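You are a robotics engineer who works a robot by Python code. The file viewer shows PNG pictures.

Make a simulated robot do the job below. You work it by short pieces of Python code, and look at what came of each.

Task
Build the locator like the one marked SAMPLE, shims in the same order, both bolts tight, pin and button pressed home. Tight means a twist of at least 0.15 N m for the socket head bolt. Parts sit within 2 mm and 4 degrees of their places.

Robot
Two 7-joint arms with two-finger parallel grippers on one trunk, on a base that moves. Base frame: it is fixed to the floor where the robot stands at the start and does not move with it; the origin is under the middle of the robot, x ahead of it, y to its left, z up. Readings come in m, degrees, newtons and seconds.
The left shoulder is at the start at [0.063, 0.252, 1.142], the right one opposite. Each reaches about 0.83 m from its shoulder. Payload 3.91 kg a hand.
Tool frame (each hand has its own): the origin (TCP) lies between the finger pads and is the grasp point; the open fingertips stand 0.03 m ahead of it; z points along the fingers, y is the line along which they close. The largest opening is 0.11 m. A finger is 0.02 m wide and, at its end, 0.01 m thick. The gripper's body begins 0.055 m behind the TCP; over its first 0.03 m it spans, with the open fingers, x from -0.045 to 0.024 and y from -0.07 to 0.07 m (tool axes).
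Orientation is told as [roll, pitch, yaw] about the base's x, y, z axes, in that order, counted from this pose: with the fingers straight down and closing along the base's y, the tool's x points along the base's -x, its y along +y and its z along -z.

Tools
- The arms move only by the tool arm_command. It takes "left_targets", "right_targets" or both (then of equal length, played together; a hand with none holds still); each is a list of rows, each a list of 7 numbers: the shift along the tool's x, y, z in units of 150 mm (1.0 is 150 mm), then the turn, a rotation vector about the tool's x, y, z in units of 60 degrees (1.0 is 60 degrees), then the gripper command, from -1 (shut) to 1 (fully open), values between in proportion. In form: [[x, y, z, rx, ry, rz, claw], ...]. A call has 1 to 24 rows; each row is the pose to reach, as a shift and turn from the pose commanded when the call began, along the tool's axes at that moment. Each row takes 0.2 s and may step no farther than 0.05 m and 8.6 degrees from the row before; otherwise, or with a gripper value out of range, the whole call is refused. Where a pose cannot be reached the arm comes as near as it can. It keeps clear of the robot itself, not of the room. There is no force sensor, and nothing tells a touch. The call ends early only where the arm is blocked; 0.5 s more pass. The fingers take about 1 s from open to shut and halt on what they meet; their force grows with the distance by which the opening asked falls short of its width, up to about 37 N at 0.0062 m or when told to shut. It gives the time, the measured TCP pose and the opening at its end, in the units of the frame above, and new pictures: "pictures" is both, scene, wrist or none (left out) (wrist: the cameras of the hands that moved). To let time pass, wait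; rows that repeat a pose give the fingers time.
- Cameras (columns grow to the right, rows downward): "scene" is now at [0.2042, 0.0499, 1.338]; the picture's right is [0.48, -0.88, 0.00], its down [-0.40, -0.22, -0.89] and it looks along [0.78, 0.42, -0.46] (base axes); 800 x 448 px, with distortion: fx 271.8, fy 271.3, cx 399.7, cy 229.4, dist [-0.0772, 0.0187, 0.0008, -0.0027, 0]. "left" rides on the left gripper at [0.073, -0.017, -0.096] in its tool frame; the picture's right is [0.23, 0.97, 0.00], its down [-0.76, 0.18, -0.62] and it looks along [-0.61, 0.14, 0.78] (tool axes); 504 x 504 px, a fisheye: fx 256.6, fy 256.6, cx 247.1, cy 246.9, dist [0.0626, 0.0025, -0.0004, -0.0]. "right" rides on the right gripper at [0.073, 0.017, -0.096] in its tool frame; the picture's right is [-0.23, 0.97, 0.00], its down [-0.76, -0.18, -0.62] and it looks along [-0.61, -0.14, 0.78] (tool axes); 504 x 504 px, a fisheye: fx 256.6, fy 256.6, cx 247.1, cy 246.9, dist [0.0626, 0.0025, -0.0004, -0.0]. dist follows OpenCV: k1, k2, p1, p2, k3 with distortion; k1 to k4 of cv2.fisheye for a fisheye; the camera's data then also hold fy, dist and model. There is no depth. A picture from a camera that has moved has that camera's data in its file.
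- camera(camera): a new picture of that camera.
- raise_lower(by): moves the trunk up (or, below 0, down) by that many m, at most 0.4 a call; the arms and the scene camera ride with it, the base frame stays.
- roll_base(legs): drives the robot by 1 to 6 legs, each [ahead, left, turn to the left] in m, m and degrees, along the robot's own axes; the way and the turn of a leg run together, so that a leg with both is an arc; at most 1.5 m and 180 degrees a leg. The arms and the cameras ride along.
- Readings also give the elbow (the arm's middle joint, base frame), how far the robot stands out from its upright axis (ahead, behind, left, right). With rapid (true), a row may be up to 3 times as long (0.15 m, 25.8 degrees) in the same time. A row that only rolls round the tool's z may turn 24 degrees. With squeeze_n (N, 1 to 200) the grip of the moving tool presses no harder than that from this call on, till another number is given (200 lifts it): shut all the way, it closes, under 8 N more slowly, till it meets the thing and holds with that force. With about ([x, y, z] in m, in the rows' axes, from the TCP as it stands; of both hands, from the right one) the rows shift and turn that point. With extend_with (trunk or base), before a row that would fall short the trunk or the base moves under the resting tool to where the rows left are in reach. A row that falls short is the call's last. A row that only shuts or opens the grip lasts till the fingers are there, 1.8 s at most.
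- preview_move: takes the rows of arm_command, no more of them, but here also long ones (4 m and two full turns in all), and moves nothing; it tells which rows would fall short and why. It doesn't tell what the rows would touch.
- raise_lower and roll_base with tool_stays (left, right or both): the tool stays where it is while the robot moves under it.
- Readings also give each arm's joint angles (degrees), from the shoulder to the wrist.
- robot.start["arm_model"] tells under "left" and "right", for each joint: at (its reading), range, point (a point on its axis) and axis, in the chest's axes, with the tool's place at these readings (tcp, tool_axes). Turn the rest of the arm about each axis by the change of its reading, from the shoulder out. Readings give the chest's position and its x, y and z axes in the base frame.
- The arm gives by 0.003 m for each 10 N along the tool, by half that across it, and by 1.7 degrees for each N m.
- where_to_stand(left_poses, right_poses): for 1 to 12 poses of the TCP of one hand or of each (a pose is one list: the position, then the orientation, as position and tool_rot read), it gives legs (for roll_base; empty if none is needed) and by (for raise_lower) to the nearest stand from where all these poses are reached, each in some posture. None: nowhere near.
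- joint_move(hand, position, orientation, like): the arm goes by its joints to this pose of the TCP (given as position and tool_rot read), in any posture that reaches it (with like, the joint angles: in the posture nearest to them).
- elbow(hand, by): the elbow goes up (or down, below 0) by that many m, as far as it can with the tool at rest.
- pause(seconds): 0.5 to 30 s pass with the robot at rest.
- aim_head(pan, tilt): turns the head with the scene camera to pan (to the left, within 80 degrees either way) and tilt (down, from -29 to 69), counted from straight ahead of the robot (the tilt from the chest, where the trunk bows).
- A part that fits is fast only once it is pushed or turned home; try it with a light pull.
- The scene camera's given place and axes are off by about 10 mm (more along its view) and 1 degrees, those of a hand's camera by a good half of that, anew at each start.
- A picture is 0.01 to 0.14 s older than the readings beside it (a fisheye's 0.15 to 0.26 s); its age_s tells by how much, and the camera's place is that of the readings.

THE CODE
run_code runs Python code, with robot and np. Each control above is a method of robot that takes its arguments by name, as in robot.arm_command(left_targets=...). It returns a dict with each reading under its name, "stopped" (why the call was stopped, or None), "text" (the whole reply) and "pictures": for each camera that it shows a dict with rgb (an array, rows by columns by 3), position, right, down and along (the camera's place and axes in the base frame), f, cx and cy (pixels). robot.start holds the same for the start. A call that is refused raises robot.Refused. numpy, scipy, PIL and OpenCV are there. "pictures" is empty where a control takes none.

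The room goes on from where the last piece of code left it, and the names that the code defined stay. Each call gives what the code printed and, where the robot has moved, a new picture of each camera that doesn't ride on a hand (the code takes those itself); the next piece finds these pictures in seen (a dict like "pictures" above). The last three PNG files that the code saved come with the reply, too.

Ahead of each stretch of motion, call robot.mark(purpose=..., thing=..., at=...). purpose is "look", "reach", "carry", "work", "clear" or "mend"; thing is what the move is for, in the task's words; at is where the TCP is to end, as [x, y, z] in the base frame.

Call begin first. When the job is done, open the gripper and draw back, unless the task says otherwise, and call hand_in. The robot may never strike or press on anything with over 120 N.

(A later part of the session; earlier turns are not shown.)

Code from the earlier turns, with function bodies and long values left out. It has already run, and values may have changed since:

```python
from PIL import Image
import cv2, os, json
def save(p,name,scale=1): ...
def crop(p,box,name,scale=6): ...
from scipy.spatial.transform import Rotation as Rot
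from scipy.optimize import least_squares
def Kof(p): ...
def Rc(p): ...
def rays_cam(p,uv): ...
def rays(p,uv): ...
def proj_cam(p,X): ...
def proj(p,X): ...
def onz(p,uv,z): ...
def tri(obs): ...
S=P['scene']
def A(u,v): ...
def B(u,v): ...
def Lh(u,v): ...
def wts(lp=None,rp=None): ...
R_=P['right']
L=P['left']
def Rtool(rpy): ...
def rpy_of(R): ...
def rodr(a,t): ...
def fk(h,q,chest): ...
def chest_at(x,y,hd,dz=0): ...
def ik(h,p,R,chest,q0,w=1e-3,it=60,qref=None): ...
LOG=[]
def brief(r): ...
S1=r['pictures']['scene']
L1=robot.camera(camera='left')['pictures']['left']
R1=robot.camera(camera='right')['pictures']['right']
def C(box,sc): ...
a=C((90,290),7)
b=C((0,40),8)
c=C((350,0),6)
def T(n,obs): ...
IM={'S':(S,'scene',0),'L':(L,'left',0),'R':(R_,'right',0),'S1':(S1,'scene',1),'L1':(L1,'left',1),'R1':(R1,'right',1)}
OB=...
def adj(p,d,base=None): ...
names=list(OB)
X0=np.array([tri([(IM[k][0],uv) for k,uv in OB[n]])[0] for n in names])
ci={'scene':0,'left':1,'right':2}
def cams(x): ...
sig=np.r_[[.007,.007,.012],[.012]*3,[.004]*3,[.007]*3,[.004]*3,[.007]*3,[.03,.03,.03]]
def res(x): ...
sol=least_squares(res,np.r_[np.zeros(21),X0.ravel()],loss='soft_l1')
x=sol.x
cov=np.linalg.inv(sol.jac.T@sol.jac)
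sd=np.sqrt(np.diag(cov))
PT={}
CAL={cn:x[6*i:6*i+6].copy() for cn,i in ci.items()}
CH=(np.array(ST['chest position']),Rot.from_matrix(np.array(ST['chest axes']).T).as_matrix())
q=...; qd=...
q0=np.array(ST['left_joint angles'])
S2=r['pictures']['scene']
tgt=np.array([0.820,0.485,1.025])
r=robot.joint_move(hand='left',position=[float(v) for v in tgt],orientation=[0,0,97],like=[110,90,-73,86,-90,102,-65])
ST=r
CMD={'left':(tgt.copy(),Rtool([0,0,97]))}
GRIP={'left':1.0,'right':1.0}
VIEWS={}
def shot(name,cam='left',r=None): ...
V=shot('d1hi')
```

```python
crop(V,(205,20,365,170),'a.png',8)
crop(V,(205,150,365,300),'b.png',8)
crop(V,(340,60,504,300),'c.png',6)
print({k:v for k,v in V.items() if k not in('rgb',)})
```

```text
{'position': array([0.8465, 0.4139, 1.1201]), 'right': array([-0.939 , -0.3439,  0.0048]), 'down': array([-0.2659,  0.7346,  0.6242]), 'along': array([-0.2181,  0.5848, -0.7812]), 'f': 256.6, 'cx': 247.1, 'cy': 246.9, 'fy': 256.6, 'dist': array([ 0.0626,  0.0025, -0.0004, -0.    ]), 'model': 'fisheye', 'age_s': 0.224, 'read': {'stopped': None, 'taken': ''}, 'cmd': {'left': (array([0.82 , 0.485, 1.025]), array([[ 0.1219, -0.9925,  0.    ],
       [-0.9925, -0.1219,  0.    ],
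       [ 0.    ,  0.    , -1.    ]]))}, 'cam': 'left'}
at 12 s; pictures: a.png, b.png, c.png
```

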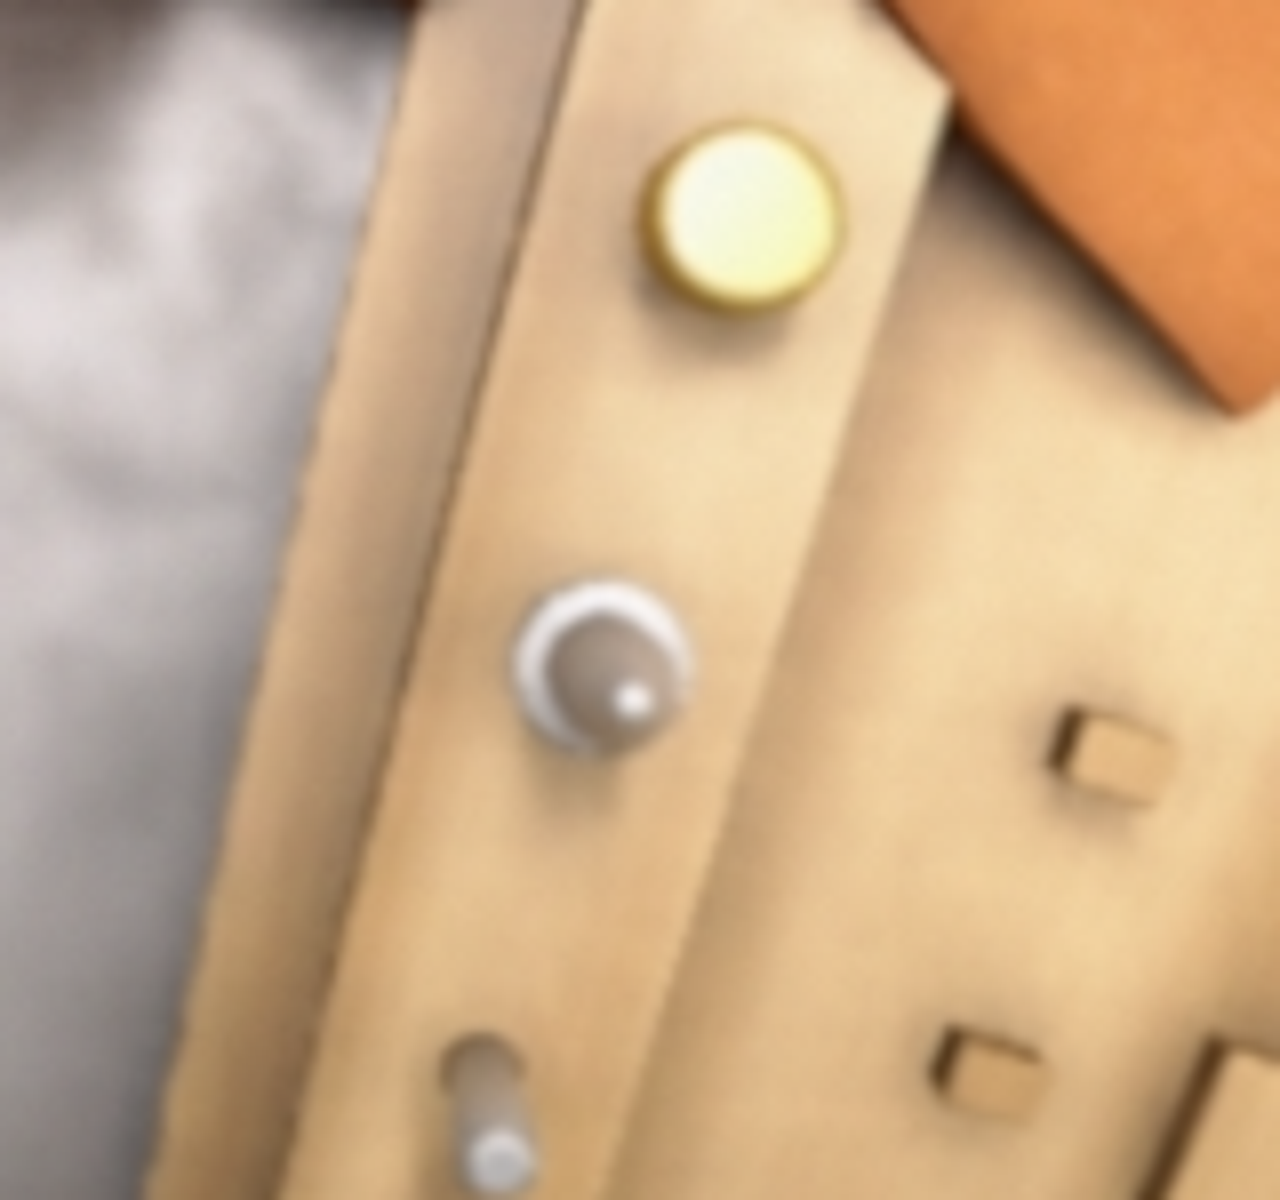

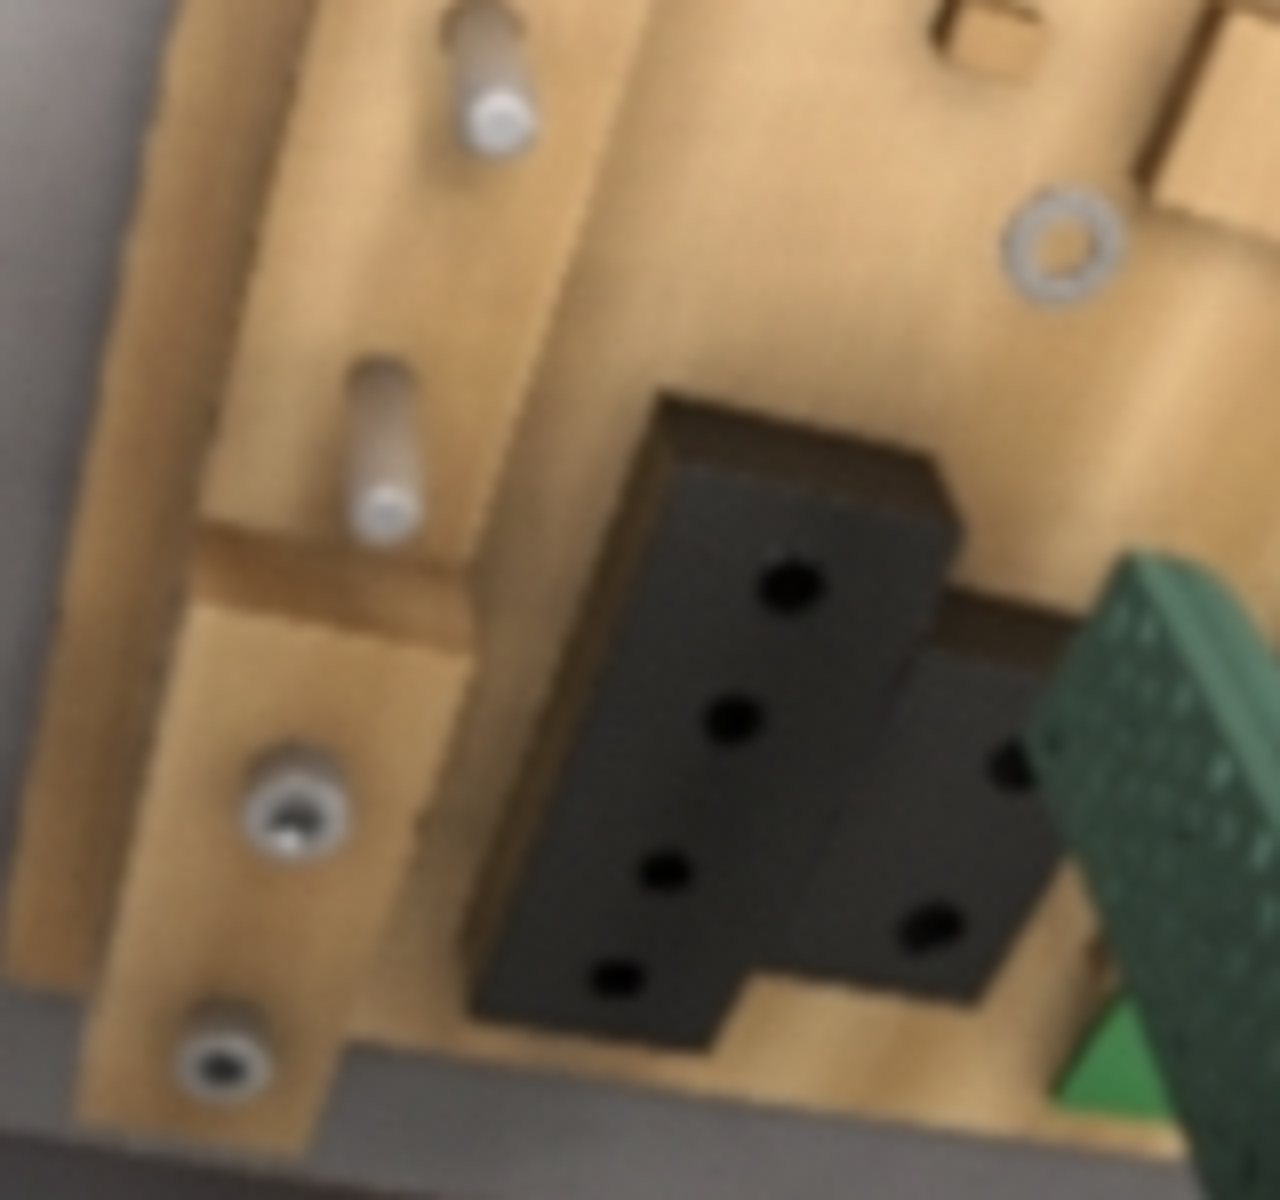

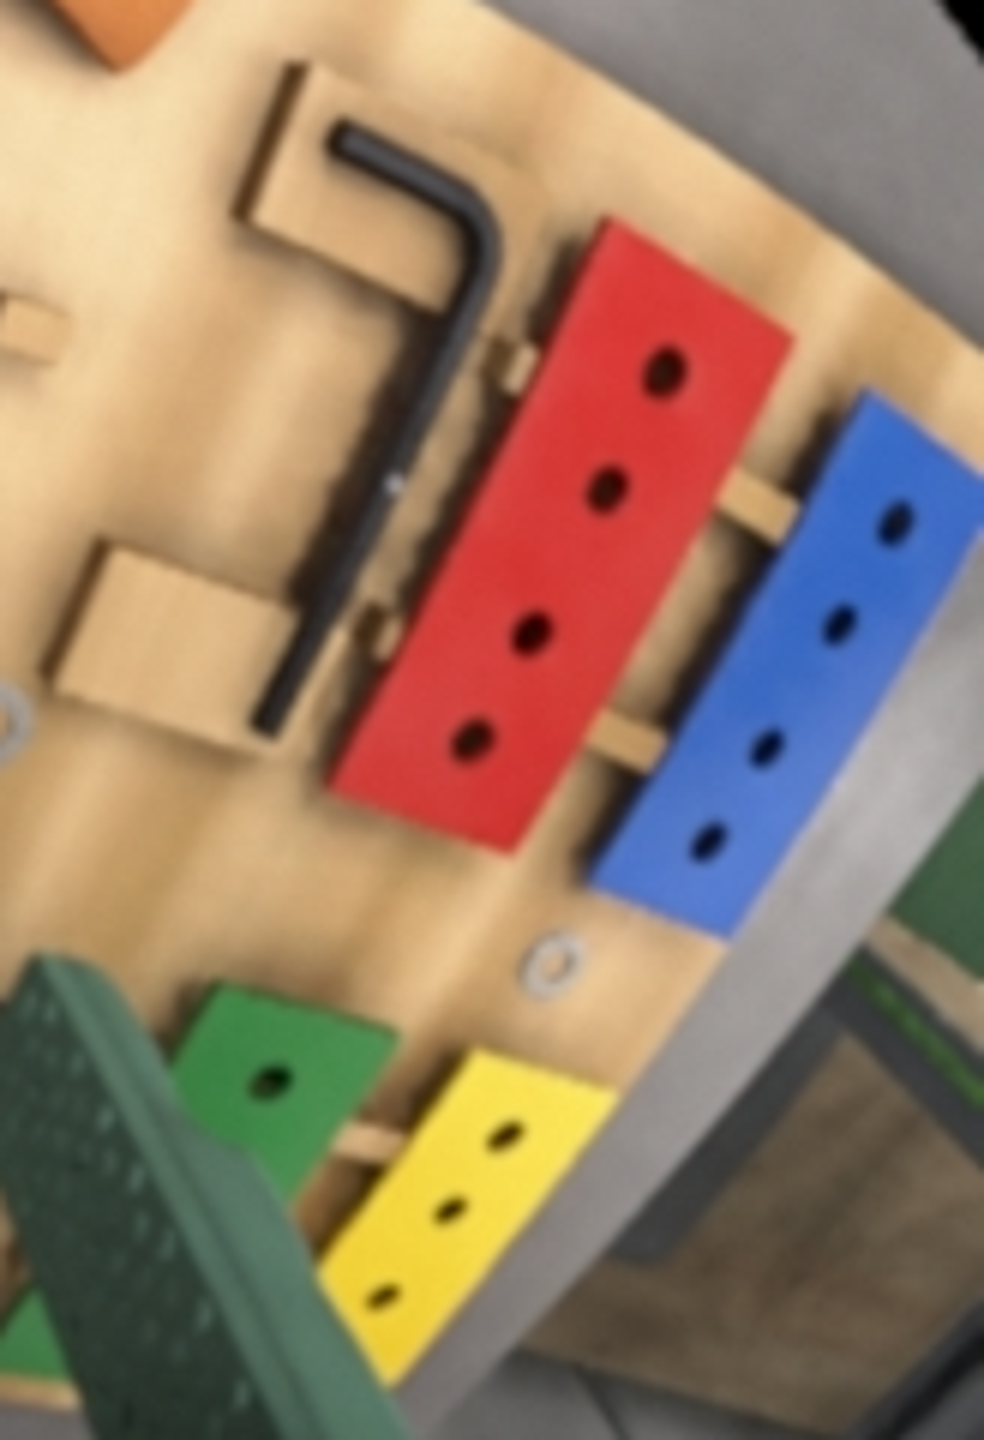

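```python
def blob(p,uv,r=6,dark=True,ch=None,ret=False):
    img=p['rgb'].astype(np.float32)
    g=img.max(2) if ch is None else img[...,ch]
    if not dark: g=255-g
    uv=np.array(uv,float)
    up=4
    for _ in range(2):
        n=int(2*r*up)+1; xs=uv[0]+(np.arange(n)-n//2)/up; ys=uv[1]+(np.arange(n)-n//2)/up
        XX,YY=np.meshgrid(xs,ys); w=cv2.remap(g,XX.astype(np.float32),YY.astype(np.float32),cv2.INTER_CUBIC)
        rr=np.hypot(XX-uv[0],YY-uv[1]); bg=np.median(w[(rr>r*0.8)&(rr<=r)]); fg=np.percentile(w[rr<r*0.45],25)
        s=np.clip(((bg-w)/(bg-fg+1e-6)-0.3)/0.3,0,1)*(rr<=r)
        nl,lab=cv2.connectedComponents((s>0).astype(np.uint8))
        cand=lab[rr<r*0.4]; cand=cand[cand>0]
        if len(cand)==0: return None
        s=s*(lab==np.bincount(cand).argmax())
        uv=np.array([(s*XX).sum(),(s*YY).sum()])/s.sum()
    return (uv,s.sum()/up**2) if ret else uv
def pose_of(r,h): return np.array(r[h+'_position']),Rtool(r[h+'_tool_rot'])
# nominal mounts
def mount(p,r,h):
    t,R=pose_of(r,h); return R.T@(p['position']-t),R.T@Rc(p)
ms=[mount(L,robot.start,'left'),mount(V,ST,'left'),mount(L1,{'left_position':[0.6927,0.1786,1.1103],'left_tool_rot':[0,0,-22.8]},'left')]
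for m in ms: print(m[0],m[1].T.ravel())
MN={'left':(np.mean([m[0] for m in ms],0),Rot.from_matrix([m[1] for m in ms]).mean().as_matrix())}
MN['right']=mount(R_,robot.start,'right')
for k,p,cn,st in [('S',S,'scene',0),('L',L,'left',0),('R',R_,'right',0),('S1',S1,'scene',1),('L1',L1,'left',1),('R1',R1,'right',1),('S2',S2,'scene',1)]:
    p['cam']=cn; p['stand']=st; VIEWS[k]=p
VIEWS['S3']=seen['scene']; VIEWS['S3']['cam']='scene'
va=C((205,20),8); vb=C((205,150),8); vc=C((340,60),6)
def add(n,k,uv,r=None,**kw):
    if r: 
        u2=blob(VIEWS[k],uv,r,**kw)
        if u2 is None or np.linalg.norm(u2-uv)>2.5: print('blob fail',n,k,uv,u2); return
        uv=u2
    OBS.setdefault(n,{})[k]=(np.array(uv,float),0.2 if r else 0.45)
OBS={}
for n,l in OB.items():
    for k,uv in l: 
        if ' h' not in n: add(n,k,uv)
for n,uvs in {'red':[(664,372),(607,489),(531,634),(472,741)],'blue':[(896,524),(840,625),(767,748),(708,842)],'yel':[(505,1135),(450,1210),(382,1298)],'green':[(271,1082)]}.items():
    for i,uv in enumerate(uvs): add(f'{n}{i}','d1hi',vc(*uv),6.5)
for i,uv in enumerate([(792,586),(733,718),(665,872),(616,978),(0,0),(932,926)]):
    if uv[0]: add(f'blk{i}','d1hi',vb(*uv),7)
for n,uvs in {'red':[(306,558),(396,548),(507,536),(588,528)],'blue':[(268,207),(366,201),(485,196),(572,194)],'green':[(846,514)],'blk':[(811,960),(870,950),(0,0),(0,0),(891,791)]}.items():
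    for i,uv in enumerate(uvs):
        if uv[0]: add(f'{n}{i}','L1',c(*uv),6 if n!='blk' else 4.5)
for n,uvs in {'red':[(822,695),(735,695),(623,694),(535,692)],'blue':[(626,1016),(524,1016),(393,1016),(289,1016)],'green':[(222,686),(135,686)],'blk':[(544,311),(473,311),(382,309),(312,308),(363,435),(251,434)]}.items():
    for i,uv in enumerate(uvs): add(f'{n}{i}','S1',a(*uv),6.5 if n!='blk' else 5)
for n,uvs in {'red':[(836,491),(782,477),(713,461),(664,448)],'blue':[(745,618),(686,600)],'yel':[(375,510),(327,496),(264,478),(218,464)]}.items():
    for i,uv in enumerate(uvs): add(f'{n}{i}','S',A(*uv),3.6)
for n,uvs in {'red':[(492,585),(516,587),(547,588),(570,589)],'blue':[(501,528),(528,531),(560,533),(586,535)],'yel':[(672,540)],'green':[(648,595),(670,595),(695,597)]}.items():
    for i,uv in enumerate(uvs): add(f'{n}{i}','L',Lh(*uv),5)
for i,uv in enumerate([(154,874),(121,877),(79,878)]): add(f'yel{i}','S1',Lh(*uv),7)
for k,f,uvs,r in [('S',B,[(394,122),(465,139),(558,163),(631,182)],3.5),('S1',Lh,[(910,649),(933,650),(962,651),(984,652)],3.6),('S2',Lh,[(1085,434),(1109,441),(1140,450),(1165,458)],4),('R1',Lh,[(983,440),(968,449),(949,461),(933,471)],3)]:
    for i,uv in enumerate(uvs): add(f'loc{i}',k,f(*uv),r)
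for n,uv in [('button',va(747,216)),('pin base',va(603,665)),('pin tip',va(633,699)),('dowel1 top',vb(499,122)),('dowel1 base',va(483,1070)),('dowel2 top',vb(384,512)),('dowel2 base',vb(382,385)),('bolt1',vb(297,818)),('bolt2',vb(223,1068)),('washer A',vb(1063,246)),('washer B',vc(553,965))]: add(n,'d1hi',uv)
for n,uv in [('samp bolt far',(1093,565)),('samp bolt near',(1075,657)),('samp dowel far',(1085,595)),('samp button',(1156,614)),('samp plate',(948,727)),('samp plate2',(1005,549)),('loc c',(1193,551)),('loc c2',(1029,419))]: add(n,'S2',Lh(*uv))

def tool_of(p):
    m=MN[p['cam']]; R=Rc(p)@m[1].T; return p['position']-R@m[0],R
BASE0=np.zeros(3); VD={}
def cam_adj(p,cal,vd=None,b0=None):
    q=adj(p,cal,b0 if p.get('stand',1)==0 else None)
    if vd is not None:
        piv=tool_of(p)[0] if p['cam']!='scene' else p['position']
        dR=Rot.from_rotvec(vd[3:]).as_matrix(); R=dR@np.stack([q['right'],q['down'],q['along']],1)
        q.update(position=piv+dR@(q['position']-piv)+vd[:3],right=R[:,0],down=R[:,1],along=R[:,2])
    return q
def BA(extra=None,verbose=True,sp=0.0004,sr=0.0017,show=None):
    global CAL,BASE0,PT,VD
    names=[n for n in OBS if len(OBS[n])>=2]; vs=sorted({k for n in names for k in OBS[n]})
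    X0=np.array([tri([(cam_adj(VIEWS[k],CAL[VIEWS[k]['cam']],None,BASE0),o[0]) for k,o in OBS[n].items()])[0] for n in names])
    per={k:[(i,OBS[n][k]) for i,n in enumerate(names) if k in OBS[n]] for k in vs}
    per={k:(np.array([i for i,_ in l]),np.array([o[0] for _,o in l]),np.array([o[1] for _,o in l])) for k,l in per.items()}
    nv=len(vs); o=21+6*nv
    sg=np.r_[sig,np.tile([sp]*3+[sr]*3,nv)]
    def res(x):
        X=x[o:].reshape(-1,3); out=[x[:o]/sg]
        for j,k in enumerate(vs):
            p=VIEWS[k]; i=ci[p['cam']]; q=cam_adj(p,x[6*i:6*i+6],x[21+6*j:27+6*j],x[18:21])
            idx,uv,s=per[k]; out.append(((proj(q,X[idx])-uv)/s[:,None]).ravel())
        if extra: out.append(extra(x,dict(zip(names,X))))
        return np.concatenate(out)
    x0=np.r_[CAL['scene'],CAL['left'],CAL['right'],BASE0,np.concatenate([VD.get(k,np.zeros(6)) for k in vs]),X0.ravel()]
    sol=least_squares(res,x0,loss='soft_l1',f_scale=2,x_scale=np.r_[sg,np.ones(X0.size)*0.002],max_nfev=30)
    x=sol.x; sd=np.sqrt(np.diag(np.linalg.inv(sol.jac.T@sol.jac)))
    CAL={cn:x[6*i:6*i+6].copy() for cn,i in ci.items()}; BASE0=x[18:21].copy()
    VD={k:x[21+6*j:27+6*j].copy() for j,k in enumerate(vs)}
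    for i,n in enumerate(names): PT[n]=x[o+3*i:o+3*i+3].copy()
    if verbose:
        print('rms',np.sqrt(np.mean(sol.fun[o:]**2)))
        for cn,i in ci.items(): print(cn,np.round(x[6*i:6*i+3]*1000,2),np.round(np.degrees(x[6*i+3:6*i+6]),2),'sd',np.round(sd[6*i:6*i+3]*1000,2),np.round(np.degrees(sd[6*i+3:6*i+6]),2))
        print('base',BASE0)
        for k in vs:
            q=camv(k); idx,uv,s=per[k]; e=proj(q,x[o:].reshape(-1,3)[idx])-uv
            print(k,np.round(VD[k][:3]*1000,2),np.round(np.degrees(VD[k][3:]),2),'rms',np.round(np.sqrt((e**2).mean()),2),[(names[i],np.round(ee,1)) for i,ee in zip(idx,e) if np.abs(ee).max()>1])
        for i,n in enumerate(names):
            if show is None or any(n.startswith(s) for s in show): print(n,PT[n],np.round(sd[o+3*i:o+3*i+3]*1000,1))
def camv(k,vd=True):
    p=VIEWS[k]; return cam_adj(p,CAL[p['cam']],VD.get(k) if vd else None,BASE0)
BA()
```

```text
[ 0.0737 -0.0179 -0.0951] [ 0.228   0.9737 -0.0002 -0.7617  0.1782 -0.6229 -0.6065  0.1422  0.7823]
[ 0.0735 -0.0177 -0.0949] [ 0.2286  0.9735  0.0003 -0.7613  0.179  -0.6233 -0.6068  0.1422  0.782 ]
[ 0.0718 -0.0168 -0.0967] [ 0.2289  0.9735  0.0008 -0.7618  0.1797 -0.6224 -0.606   0.1418  0.7827]
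rms 0.7326513493660138
scene [-3.94 -4.2   1.67] [ 0.01 -0.49 -0.18] sd [2.05 2.15 1.64] [0.11 0.17 0.13]
left [-5.66 -0.56 -4.24] [-0.47  0.13 -0.34] sd [1.11 1.58 2.26] [0.11 0.16 0.16]
right [ 4.36 -0.7   6.5 ] [-0.38 -0.09  0.23] sd [3.05 2.36 3.31] [0.2  0.25 0.23]
base [-0.0031  0.0001 -0.0003]
L [-0.05 -0.08  0.27] [-0.02 -0.04 -0.04] rms 0.29 [('samp plate', array([-1.3, -0.1]))]
L1 [ 0.05  0.04 -0.21] [ 0.01 -0.03  0.06] rms 0.18 []
R [ 0.06 -0.02  0.13] [ 0.01 -0.07  0.02] rms 0.77 [('loc c', array([0.1, 1.9])), ('knob', array([ 0.1, -1. ]))]
R1 [-0.    0.06 -0.18] [ 0.01  0.05 -0.04] rms 0.52 [('samp plate', array([-1., -1.])), ('knob', array([1.2, 1.1]))]
S [-0.    0.1   0.09] [-0.07 -0.    0.  ] rms 0.38 [('knob', array([0.3, 2.6]))]
S1 [-0.05 -0.04  0.09] [-0.01 -0.03  0.03] rms 0.15 []
S2 [-0.03 -0.06 -0.16] [ 0.06  0.03 -0.05] rms 0.6 [('loc c', array([-0.9,  1. ])), ('loc c2', array([ 1.2, -0.3])), ('samp plate', array([ 0.1, -2.1]))]
d1hi [ 0.03  0.01 -0.03] [-0.03  0.    0.01] rms 0.12 []
button [0.8237 0.3844 0.9129] [0.9 0.8 3.4]
pin base [0.8177 0.4301 0.9047] [0.8 0.9 3.5]
pin tip [0.8179 0.4298 0.9284] [0.8 0.8 3.4]
dowel1 top [0.8125 0.4756 0.9316] [0.8 1.  3.4]
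dowel1 base [0.8122 0.4756 0.9041] [0.8 1.  3.5]
dowel2 top [0.8067 0.5217 0.931 ] [0.8 1.2 3.4]
dowel2 base [0.8065 0.5211 0.9041] [0.8 1.2 3.5]
bolt1 [0.8005 0.5671 0.9305] [0.9 1.4 3.4]
bolt2 [0.795  0.6128 0.9304] [1.  1.7 3.5]
washer A [0.7293 0.4779 0.8873] [0.7 0.9 3.5]
washer B [0.5808 0.4707 0.8862] [0.8 0.7 3.4]
tray c [0.5529 0.3142 0.8856] [0.7 0.8 3.5]
loc c [ 0.7629 -0.1708  0.8917] [2.3 2.  3.7]
loc c2 [ 0.8644 -0.0067  0.8956] [2.5 1.5 3.8]
samp bolt far [ 0.6501 -0.0635  0.9743] [1.5 1.7 3.2]
samp bolt near [ 0.5781 -0.0613  0.9739] [1.3 1.8 3.2]
samp dowel far [ 0.628  -0.063   0.9687] [1.4 1.8 3.3]
samp button [ 0.6285 -0.1062  0.9755] [1.5 1.9 3.2]
samp plate [ 0.5361 -0.0102  0.8922] [1.2 1.7 3.4]
samp plate2 [ 0.6951 -0.0152  0.8933] [1.5 1.5 3.6]
board [0.5428 0.0494 0.6179] [1.9 1.9 5.3]
knob [0.5881 0.1061 0.6338] [2.1 1.5 5.5]
red0 [0.6571 0.3667 0.8981] [0.5 0.5 3.3]
red1 [0.6542 0.3886 0.8979] [0.5 0.5 3.3]
red2 [0.6506 0.4166 0.8979] [0.5 0.5 3.4]
red3 [0.6478 0.4384 0.8977] [0.5 0.5 3.4]
blue0 [0.5871 0.3578 0.8973] [0.5 0.5 3.3]
blue1 [0.5843 0.3798 0.8973] [0.6 0.5 3.3]
blue2 [0.5807 0.4077 0.8972] [0.6 0.5 3.4]
blue3 [0.578  0.4296 0.8971] [0.7 0.5 3.4]
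yel0 [0.5678 0.5073 0.8964] [0.8 0.7 3.4]
yel1 [0.565  0.5293 0.8963] [0.9 0.8 3.4]
yel2 [0.5616 0.5573 0.8963] [1.  0.9 3.4]
green0 [0.6378 0.5163 0.8986] [0.7 0.8 3.4]
blk0 [0.7475 0.5279 0.9061] [0.7 1.  3.4]
blk1 [0.7447 0.5498 0.9061] [0.7 1.1 3.4]
blk2 [0.7413 0.5777 0.906 ] [0.8 1.2 3.4]
blk3 [0.7384 0.5996 0.9057] [0.8 1.3 3.4]
blk5 [0.6981 0.5743 0.9058] [0.8 1.1 3.4]
blk4 [0.7022 0.5422 0.9059] [1.  1.9 3.7]
green1 [0.6351 0.5384 0.8985] [0.9 1.2 3.4]
loc0 [ 0.8196 -0.0527  0.9356] [2.5 1.5 3.7]
loc1 [ 0.8205 -0.0747  0.9357] [2.5 1.6 3.7]
loc2 [ 0.8212 -0.1028  0.9359] [2.5 1.7 3.6]
loc3 [ 0.8224 -0.1249  0.9354] [2.5 1.8 3.6]
at 12 s; pictures: none, as the robot has not moved
```

```python
MN['left']=(np.array([0.073,-0.0172,-0.0958]),MN['left'][1])
def toolcam(h='left',cal=None):
    # camera in the tool frame
    m=MN[h]; base=VIEWS['L' if h=='left' else 'R']
    p=dict(base); p.update(position=m[0],right=m[1][:,0],down=m[1][:,1],along=m[1][:,2])
    return adj(p,CAL[h] if cal is None else cal)
from PIL import ImageDraw
def over(p,box,name,sc=8,pts=(),lines=(),gam=1.0):
    rgb=p['rgb']
    if gam!=1: rgb=(255*(rgb/255.)**gam).astype(np.uint8)
    im=Image.fromarray(rgb).crop(box); im=im.resize((im.width*sc,im.height*sc),Image.BICUBIC); d=ImageDraw.Draw(im)
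    f=lambda uv:((uv[0]+.5-box[0])*sc,(uv[1]+.5-box[1])*sc)
    for uv in pts:
        x,y=f(uv); d.line([x-5,y,x+5,y],fill=(255,0,255)); d.line([x,y-5,x,y+5],fill=(255,0,255))
    for l in lines: d.line([f(uv) for uv in l],fill=(0,255,255))
    if name: im.save(name)
    return im
tc=toolcam()
def finger_lines(tc,gap):
    ls=[]
    for s in (-1,1):
        y=s*gap/2
        ls.append(proj(tc,[[.01,y,-.02],[.01,y,0],[.01,y,.03],[-.01,y,.03],[-.01,y,0],[-.01,y,-.02]]))
        ls.append(proj(tc,[[.01,y,.03],[.01,y+s*.01,.03],[.01,y+s*.01,0]]))
    return ls
over(V,(70,165,180,285),'a.png',10,lines=finger_lines(tc,0.11))
over(L1,(320,205,430,325),'b.png',10,lines=finger_lines(tc,0.11))
```

```text
at 12 s; pictures: a.png, b.png
```

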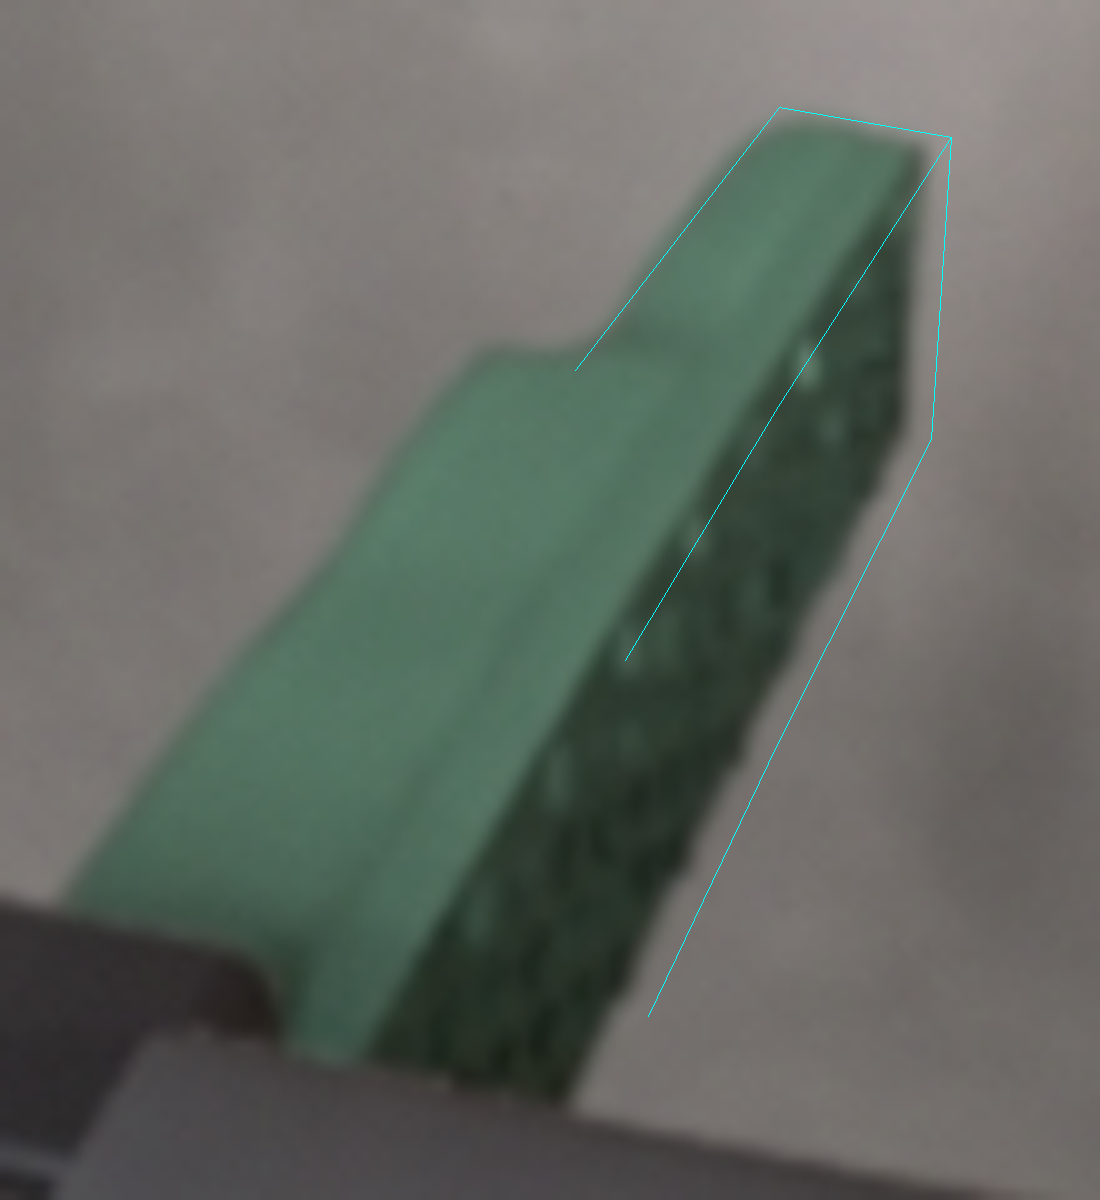

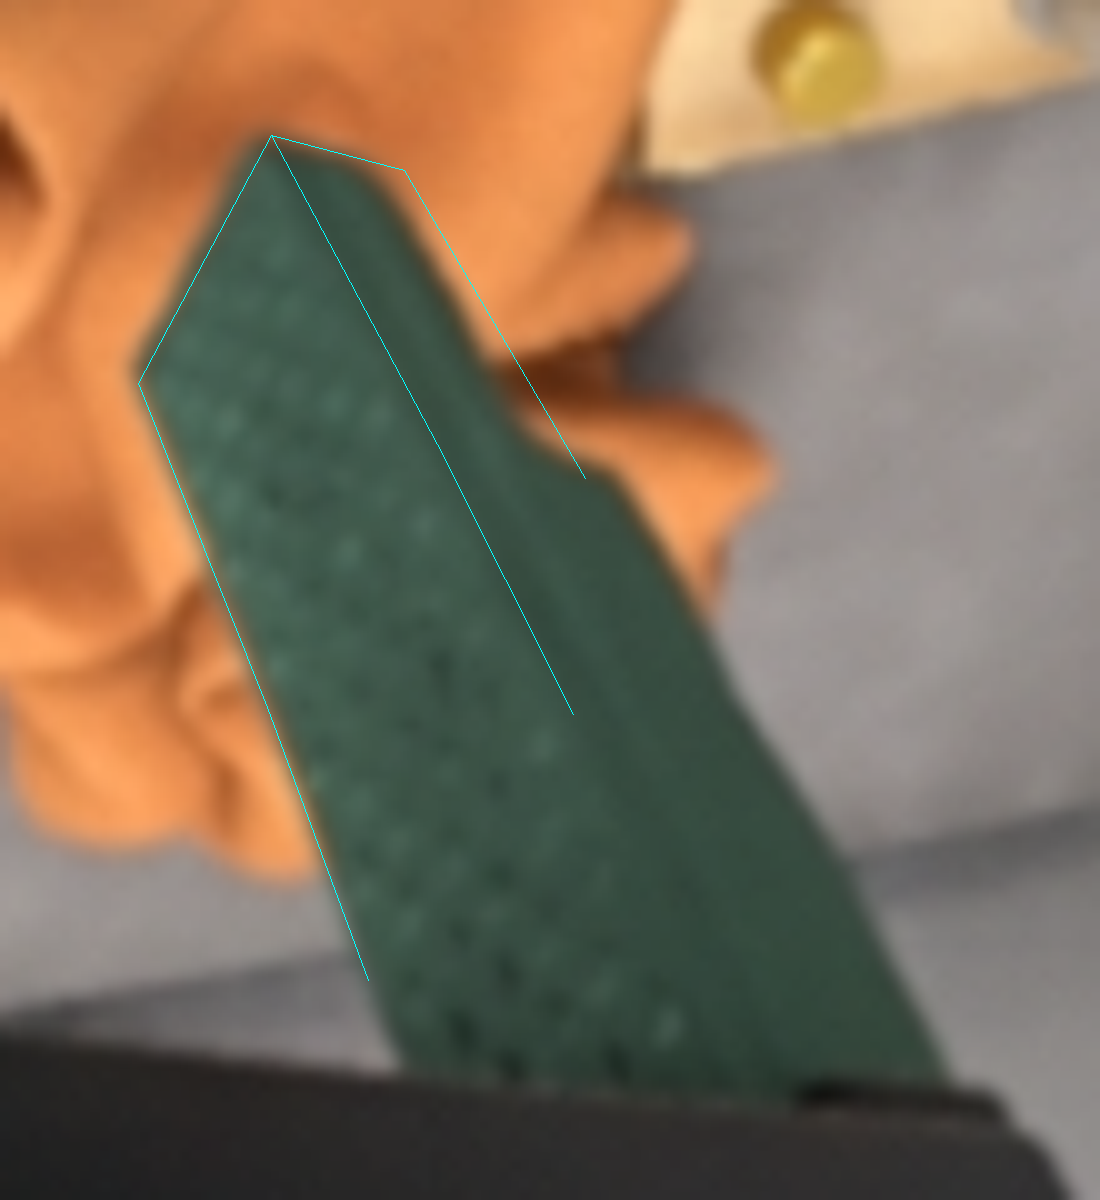

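```python
FING=[([.01,-.055,.03],(162.0,179.0)),([-.01,-.055,.03],(160.2,207.2)),([.01,.055,.03],(345.7,217.5)),([-.01,.055,.03],(332.7,241.8))]
def extra(x,X):
    tc=toolcam('left',x[6:12])
    return ((proj(tc,[f[0] for f in FING])-np.array([f[1] for f in FING]))/0.4).ravel()
for n in ['knob','board','samp plate','loc c','loc c2','samp plate2']: OBS[n]={k:(o[0],1.0) for k,o in OBS[n].items()}
BA(extra,show=['dowel','bolt','pin','butt','wash','loc','red0','red3','blue0','yel0','blk0','samp'])
print(extra(np.r_[np.zeros(6),CAL['left']],None)*0.4)
def vtool(q,h='left'):
    tc=toolcam(h); R=Rc(q)@Rc(tc).T; return q['position']-R@tc['position'],R
t,R=vtool(camv('d1hi')); print(t,rpy_of(R))
```

```text
rms 0.5173882782444611
scene [-5.68 -4.41  2.9 ] [-0.02 -0.47 -0.23] sd [1.32 0.94 1.03] [0.11 0.13 0.11]
left [-4.69 -0.31 -3.32] [-0.45  0.16 -0.31] sd [0.38 0.34 0.39] [0.11 0.12 0.11]
right [6.48 0.52 6.11] [-0.15 -0.11  0.21] sd [2.92 2.41 2.69] [0.22 0.26 0.25]
base [-0.0017 -0.0003 -0.0004]
L [-0.08 -0.12  0.11] [-0.02 -0.02 -0.02] rms 0.36 [('samp plate', array([-1.6, -0.2]))]
L1 [-0.29  0.14 -0.17] [-0.01  0.03  0.09] rms 0.18 []
R [0.04 0.02 0.07] [ 0.03 -0.05  0.  ] rms 0.79 [('loc c', array([0.3, 2. ]))]
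R1 [ 0.01  0.02 -0.11] [-0.01  0.05 -0.02] rms 0.6 [('samp plate', array([-1.3, -0.9])), ('knob', array([1.3, 1.7]))]
S [ 0.04  0.1  -0.04] [-0.02  0.02 -0.  ] rms 0.37 [('knob', array([0.1, 2.4]))]
S1 [-0.08  0.01  0.06] [ 0.01 -0.02  0.02] rms 0.16 []
S2 [ 0.03 -0.06 -0.01] [ 0.   -0.01 -0.01] rms 0.64 [('loc c', array([-1. ,  1.1])), ('loc c2', array([ 1.1, -0.3])), ('samp plate', array([ 0.1, -2.4]))]
d1hi [ 0.33 -0.1   0.08] [-0.    0.01  0.03] rms 0.12 []
button [0.8229 0.3847 0.9135] [0.5 0.6 1. ]
pin base [0.817  0.4302 0.9055] [0.5 0.6 1.1]
pin tip [0.8172 0.4299 0.9291] [0.5 0.6 1.1]
dowel1 top [0.8117 0.4754 0.9323] [0.5 0.7 1.1]
dowel1 base [0.8115 0.4754 0.905 ] [0.6 0.7 1.2]
dowel2 top [0.806  0.5213 0.9317] [0.6 0.9 1.2]
dowel2 base [0.8058 0.5207 0.905 ] [0.6 0.9 1.3]
bolt1 [0.7998 0.5664 0.9312] [0.6 1.1 1.2]
bolt2 [0.7944 0.6119 0.9311] [0.7 1.4 1.4]
washer A [0.729  0.4777 0.8881] [0.6 0.7 1.1]
washer B [0.5811 0.4706 0.8871] [0.7 0.7 1.1]
loc c [ 0.7632 -0.1691  0.8917] [2.1 1.7 2.3]
loc c2 [ 0.8639 -0.0048  0.8961] [3.7 1.7 3.6]
samp bolt far [ 0.6505 -0.0617  0.9746] [1.  1.  1.1]
samp bolt near [ 0.5786 -0.0596  0.9742] [0.9 1.1 1.1]
samp dowel far [ 0.6285 -0.0613  0.9688] [1.  1.1 1.2]
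samp button [ 0.629  -0.1044  0.9757] [1.  1.1 1.1]
samp plate [ 0.5366 -0.0086  0.8926] [1.2 1.3 1.7]
samp plate2 [ 0.6953 -0.0136  0.8937] [1.8 1.3 2.6]
red0 [0.6571 0.3671 0.8988] [0.5 0.4 0.9]
red3 [0.6479 0.4385 0.8985] [0.5 0.5 0.9]
blue0 [0.5874 0.3583 0.8981] [0.5 0.5 0.9]
yel0 [0.5681 0.5071 0.8972] [0.7 0.7 1. ]
blk0 [0.7471 0.5275 0.9069] [0.5 0.7 1. ]
loc0 [ 0.8197 -0.0509  0.9358] [1.9 0.9 1.6]
loc1 [ 0.8206 -0.0729  0.9359] [1.9 1.  1.6]
loc2 [ 0.8214 -0.101   0.9361] [1.9 1.1 1.6]
loc3 [ 0.8226 -0.1232  0.9355] [2.  1.2 1.6]
[ 0.2956 -1.4563  0.2629  0.8168 -0.1098 -0.0158 -0.4113  0.6614]
[0.8205 0.4842 1.0245] [ 0.3123 -0.0268 96.9359]
at 12 s; pictures: none, as the robot has not moved
```

```python
from scipy.spatial.transform import Slerp
def claw(gap): return float(np.clip(gap/0.055-1,-1,1))
def RZ(yaw): return Rtool([0,0,yaw])
def plan(hand,wps,rad=0.03,acc=0.35):
    # wps: (p,R,claw,speed) ; None keeps the former value
    p,R=CMD[hand]; g=GRIP[hand]; W=[(p,R,g,0)]
    for w in wps:
        w=list(w)+[None]*(4-len(w))
        p=p if w[0] is None else np.array(w[0],float); R=R if w[1] is None else w[1]; g=g if w[2] is None else w[2]
        W.append((p,R,g,w[3] or 0.2))
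    n=len(W)-1; Ps=np.array([w[0] for w in W]); sl=Slerp(np.arange(n+1),Rot.from_matrix([w[1] for w in W]))
    u=np.linspace(0,n,400*n+1); pos=np.stack([np.interp(u,np.arange(n+1),Ps[:,i]) for i in range(3)],1)
    Ls=np.linalg.norm(np.diff(Ps,axis=0),axis=1); rads=rad if np.ndim(rad) else [rad]*n
    for k in range(1,n):
        if min(Ls[k-1],Ls[k])<1e-5: continue
        f0=min(rads[k-1]/Ls[k-1],0.5); f1=min(rads[k-1]/Ls[k],0.5)
        if f0<=0: continue
        m=(u>=k-f0)&(u<=k+f1); t=np.where(u[m]<k,0.5-0.5*(k-u[m])/f0,0.5+0.5*(u[m]-k)/f1)[:,None]
        a0=Ps[k]+(Ps[k-1]-Ps[k])*f0; a1=Ps[k]+(Ps[k+1]-Ps[k])*f1
        pos[m]=(1-t)**2*a0+2*t*(1-t)*Ps[k]+t**2*a1
    seg=np.minimum(u[:-1].astype(int),n-1); vm=np.array([w[3] for w in W[1:]])[seg]
    ang=np.array([Rot.from_matrix(W[k][1].T@W[k+1][1]).magnitude() for k in range(n)])[seg]/400
    dp=np.linalg.norm(np.diff(pos,axis=0),axis=1)
    ds=np.maximum(np.maximum(dp,ang*vm/np.radians(39)),1e-9)
    v=np.r_[0.02,np.minimum(vm[1:],vm[:-1]),0.012]
    for i in range(1,len(v)): v[i]=min(v[i],np.sqrt(v[i-1]**2+2*acc*ds[i-1]))
    for i in range(len(v)-2,-1,-1): v[i]=min(v[i],np.sqrt(v[i+1]**2+2*acc*ds[i]))
    t=np.r_[0,np.cumsum(ds/(0.5*(v[1:]+v[:-1])))]
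    N=max(1,int(np.ceil(t[-1]/0.2))); ur=np.interp(np.arange(1,N+1)/N*t[-1],t,u); ur[-1]=n
    gs=np.interp(ur,np.arange(n+1),[w[2] for w in W])
    return [(np.array([np.interp(x,u,pos[:,i]) for i in range(3)]),sl(x).as_matrix(),gg) for x,gg in zip(ur,gs)]
def torows(hand,poses):
    p0,R0_=CMD[hand]
    return [[float(v) for v in np.r_[R0_.T@(p-p0)/0.15,np.degrees(Rot.from_matrix(R0_.T@R).as_rotvec())/60,np.clip(g,-1,1)]] for p,R,g in poses]
def run(hand,poses,quiet=False,**kw):
    global ST
    for i in range(0,len(poses),24):
        ch=poses[i:i+24]
        r=robot.arm_command(**{hand+'_targets':torows(hand,ch)},**kw); ST=r
        CMD[hand]=(ch[-1][0].copy(),ch[-1][1].copy()); GRIP[hand]=ch[-1][2]
        t,R=pose_of(r,hand); e=t-CMD[hand][0]; er=np.degrees(Rot.from_matrix(R@CMD[hand][1].T).as_rotvec())
        LOG.append((hand,CMD[hand],r['text']))
        extra_txt=[l for l in r['text'].split('\n') if not any(l.startswith(s) for s in ('time','left_','right_','trunk travel','robot x','stands','chest','head'))]
        if not quiet or r['stopped'] or extra_txt:
            print(f"t={r['time']} n={len(ch)} cmd={CMD[hand][0]} err_mm={np.round(e*1000,1)} rot={np.round(er,2)} gap={r[hand+'_finger_gap']} q={r[hand+'_joint angles']} chz={r['chest position'][2]}",r['stopped'] or '',extra_txt or '')
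        if r['stopped'] or extra_txt:
            print('!! CHECK commanded pose'); return r
    return r
def go(wps,hand='left',rad=0.03,acc=0.35,**kw): return run(hand,plan(hand,wps,rad,acc),**kw)
def prev(wps,hand='left',rad=0.03):
    ps=plan(hand,wps,rad); print(len(ps),'rows')
    if len(ps)>24: ps=[ps[int(round(i))] for i in np.linspace(0,len(ps)-1,24)]
    print(robot.preview_move(**{hand+'_targets':torows(hand,ps)})['text'])
def grip(g,hand='left',n=1,**kw): return run(hand,[(CMD[hand][0],CMD[hand][1],g)]*n,**kw)
def shot(name,cam='left'):
    p=robot.camera(camera=cam)['pictures'][cam]
    p['cmd']={h:(CMD[h][0].copy(),CMD[h][1].copy()) for h in CMD}; p['cam']=cam
    p['read']={k:v for k,v in ST.items() if k not in('pictures','text')}
    VIEWS[name]=p; return p
d1=np.array([0.8113,0.4760,0.9465])
robot.mark(purpose='reach',thing='first dowel',at=list(d1))
w=[(d1+[0,0,0.03],None,claw(0.03),0.1),(d1,None,None,0.06)]
prev(w)
go(w)
V=shot('d1g'); save(V,'a.png',2)
```

```text
6 rows
every row is in reach
t=13.4 n=6 cmd=[0.8113 0.476  0.9465] err_mm=[0.8 1.7 0.7] rot=[ 0.06  0.31 -0.1 ] gap=0.03 q=[81.3, 93.7, -57.4, 90.3, -87.8, 87.6, -63.2] chz=1.1472  ["left joints allow a turn about the tool's z of: [110.0, -230.0]"]
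!! CHECK commanded pose
at 13 s; pictures: scene, a.png
```

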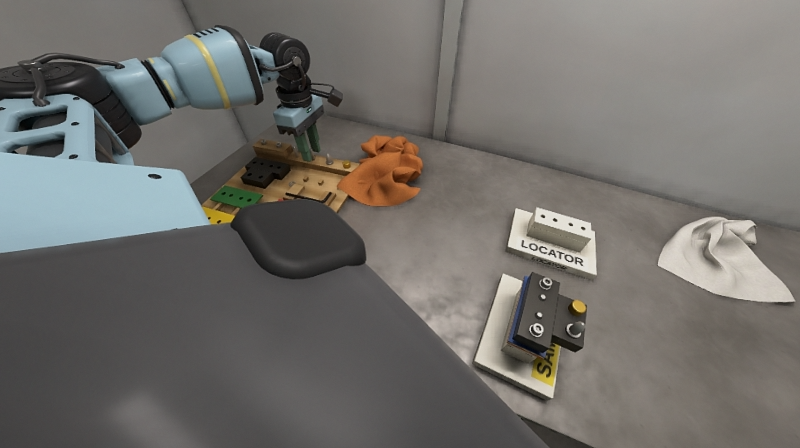

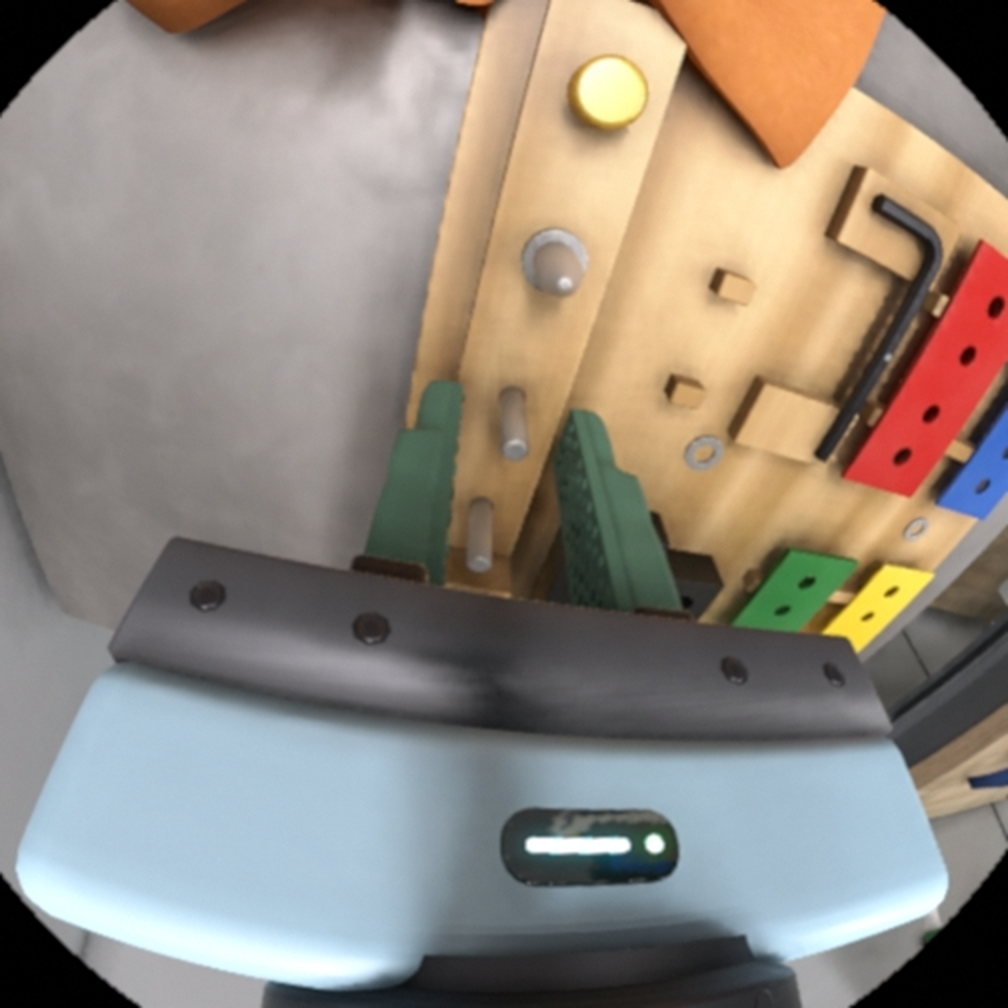

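```python
def run(hand,poses,quiet=False,**kw):
    global ST
    for i in range(0,len(poses),24):
        ch=poses[i:i+24]
        r=robot.arm_command(**{hand+'_targets':torows(hand,ch)},**kw); ST=r
        CMD[hand]=(ch[-1][0].copy(),ch[-1][1].copy()); GRIP[hand]=ch[-1][2]
        t,R=pose_of(r,hand); e=t-CMD[hand][0]; er=np.degrees(Rot.from_matrix(R@CMD[hand][1].T).as_rotvec())
        LOG.append((hand,CMD[hand],r['text']))
        extra_txt=[l for l in r['text'].split('\n') if not any(l.startswith(s) for s in ('time','left_','right_','trunk travel','robot x','stands','chest','head','left joints allow','right joints allow'))]
        if not quiet or r['stopped'] or extra_txt:
            print(f"t={r['time']} n={len(ch)} cmd={CMD[hand][0]} err_mm={np.round(e*1000,1)} rot={np.round(er,2)} gap={r[hand+'_finger_gap']} q={r[hand+'_joint angles']} chz={r['chest position'][2]}",r['stopped'] or '',extra_txt or '')
        if r['stopped'] or extra_txt:
            raise RuntimeError('CHECK commanded pose: '+str(r['stopped'])+str(extra_txt))
    return r
q=camv('d1g')
ns=[n for n in PT]
pts=proj(q,[PT[n] for n in ns])
over(V,(220,20,380,300),'a.png',5,pts=pts)
over(V,(340,130,504,330),'b.png',6,pts=pts)
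over(V,(220,170,320,300),'c.png',10,pts=pts,lines=finger_lines(toolcam(),0.03))
```

```text
at 13 s; pictures: a.png, b.png, c.png
```

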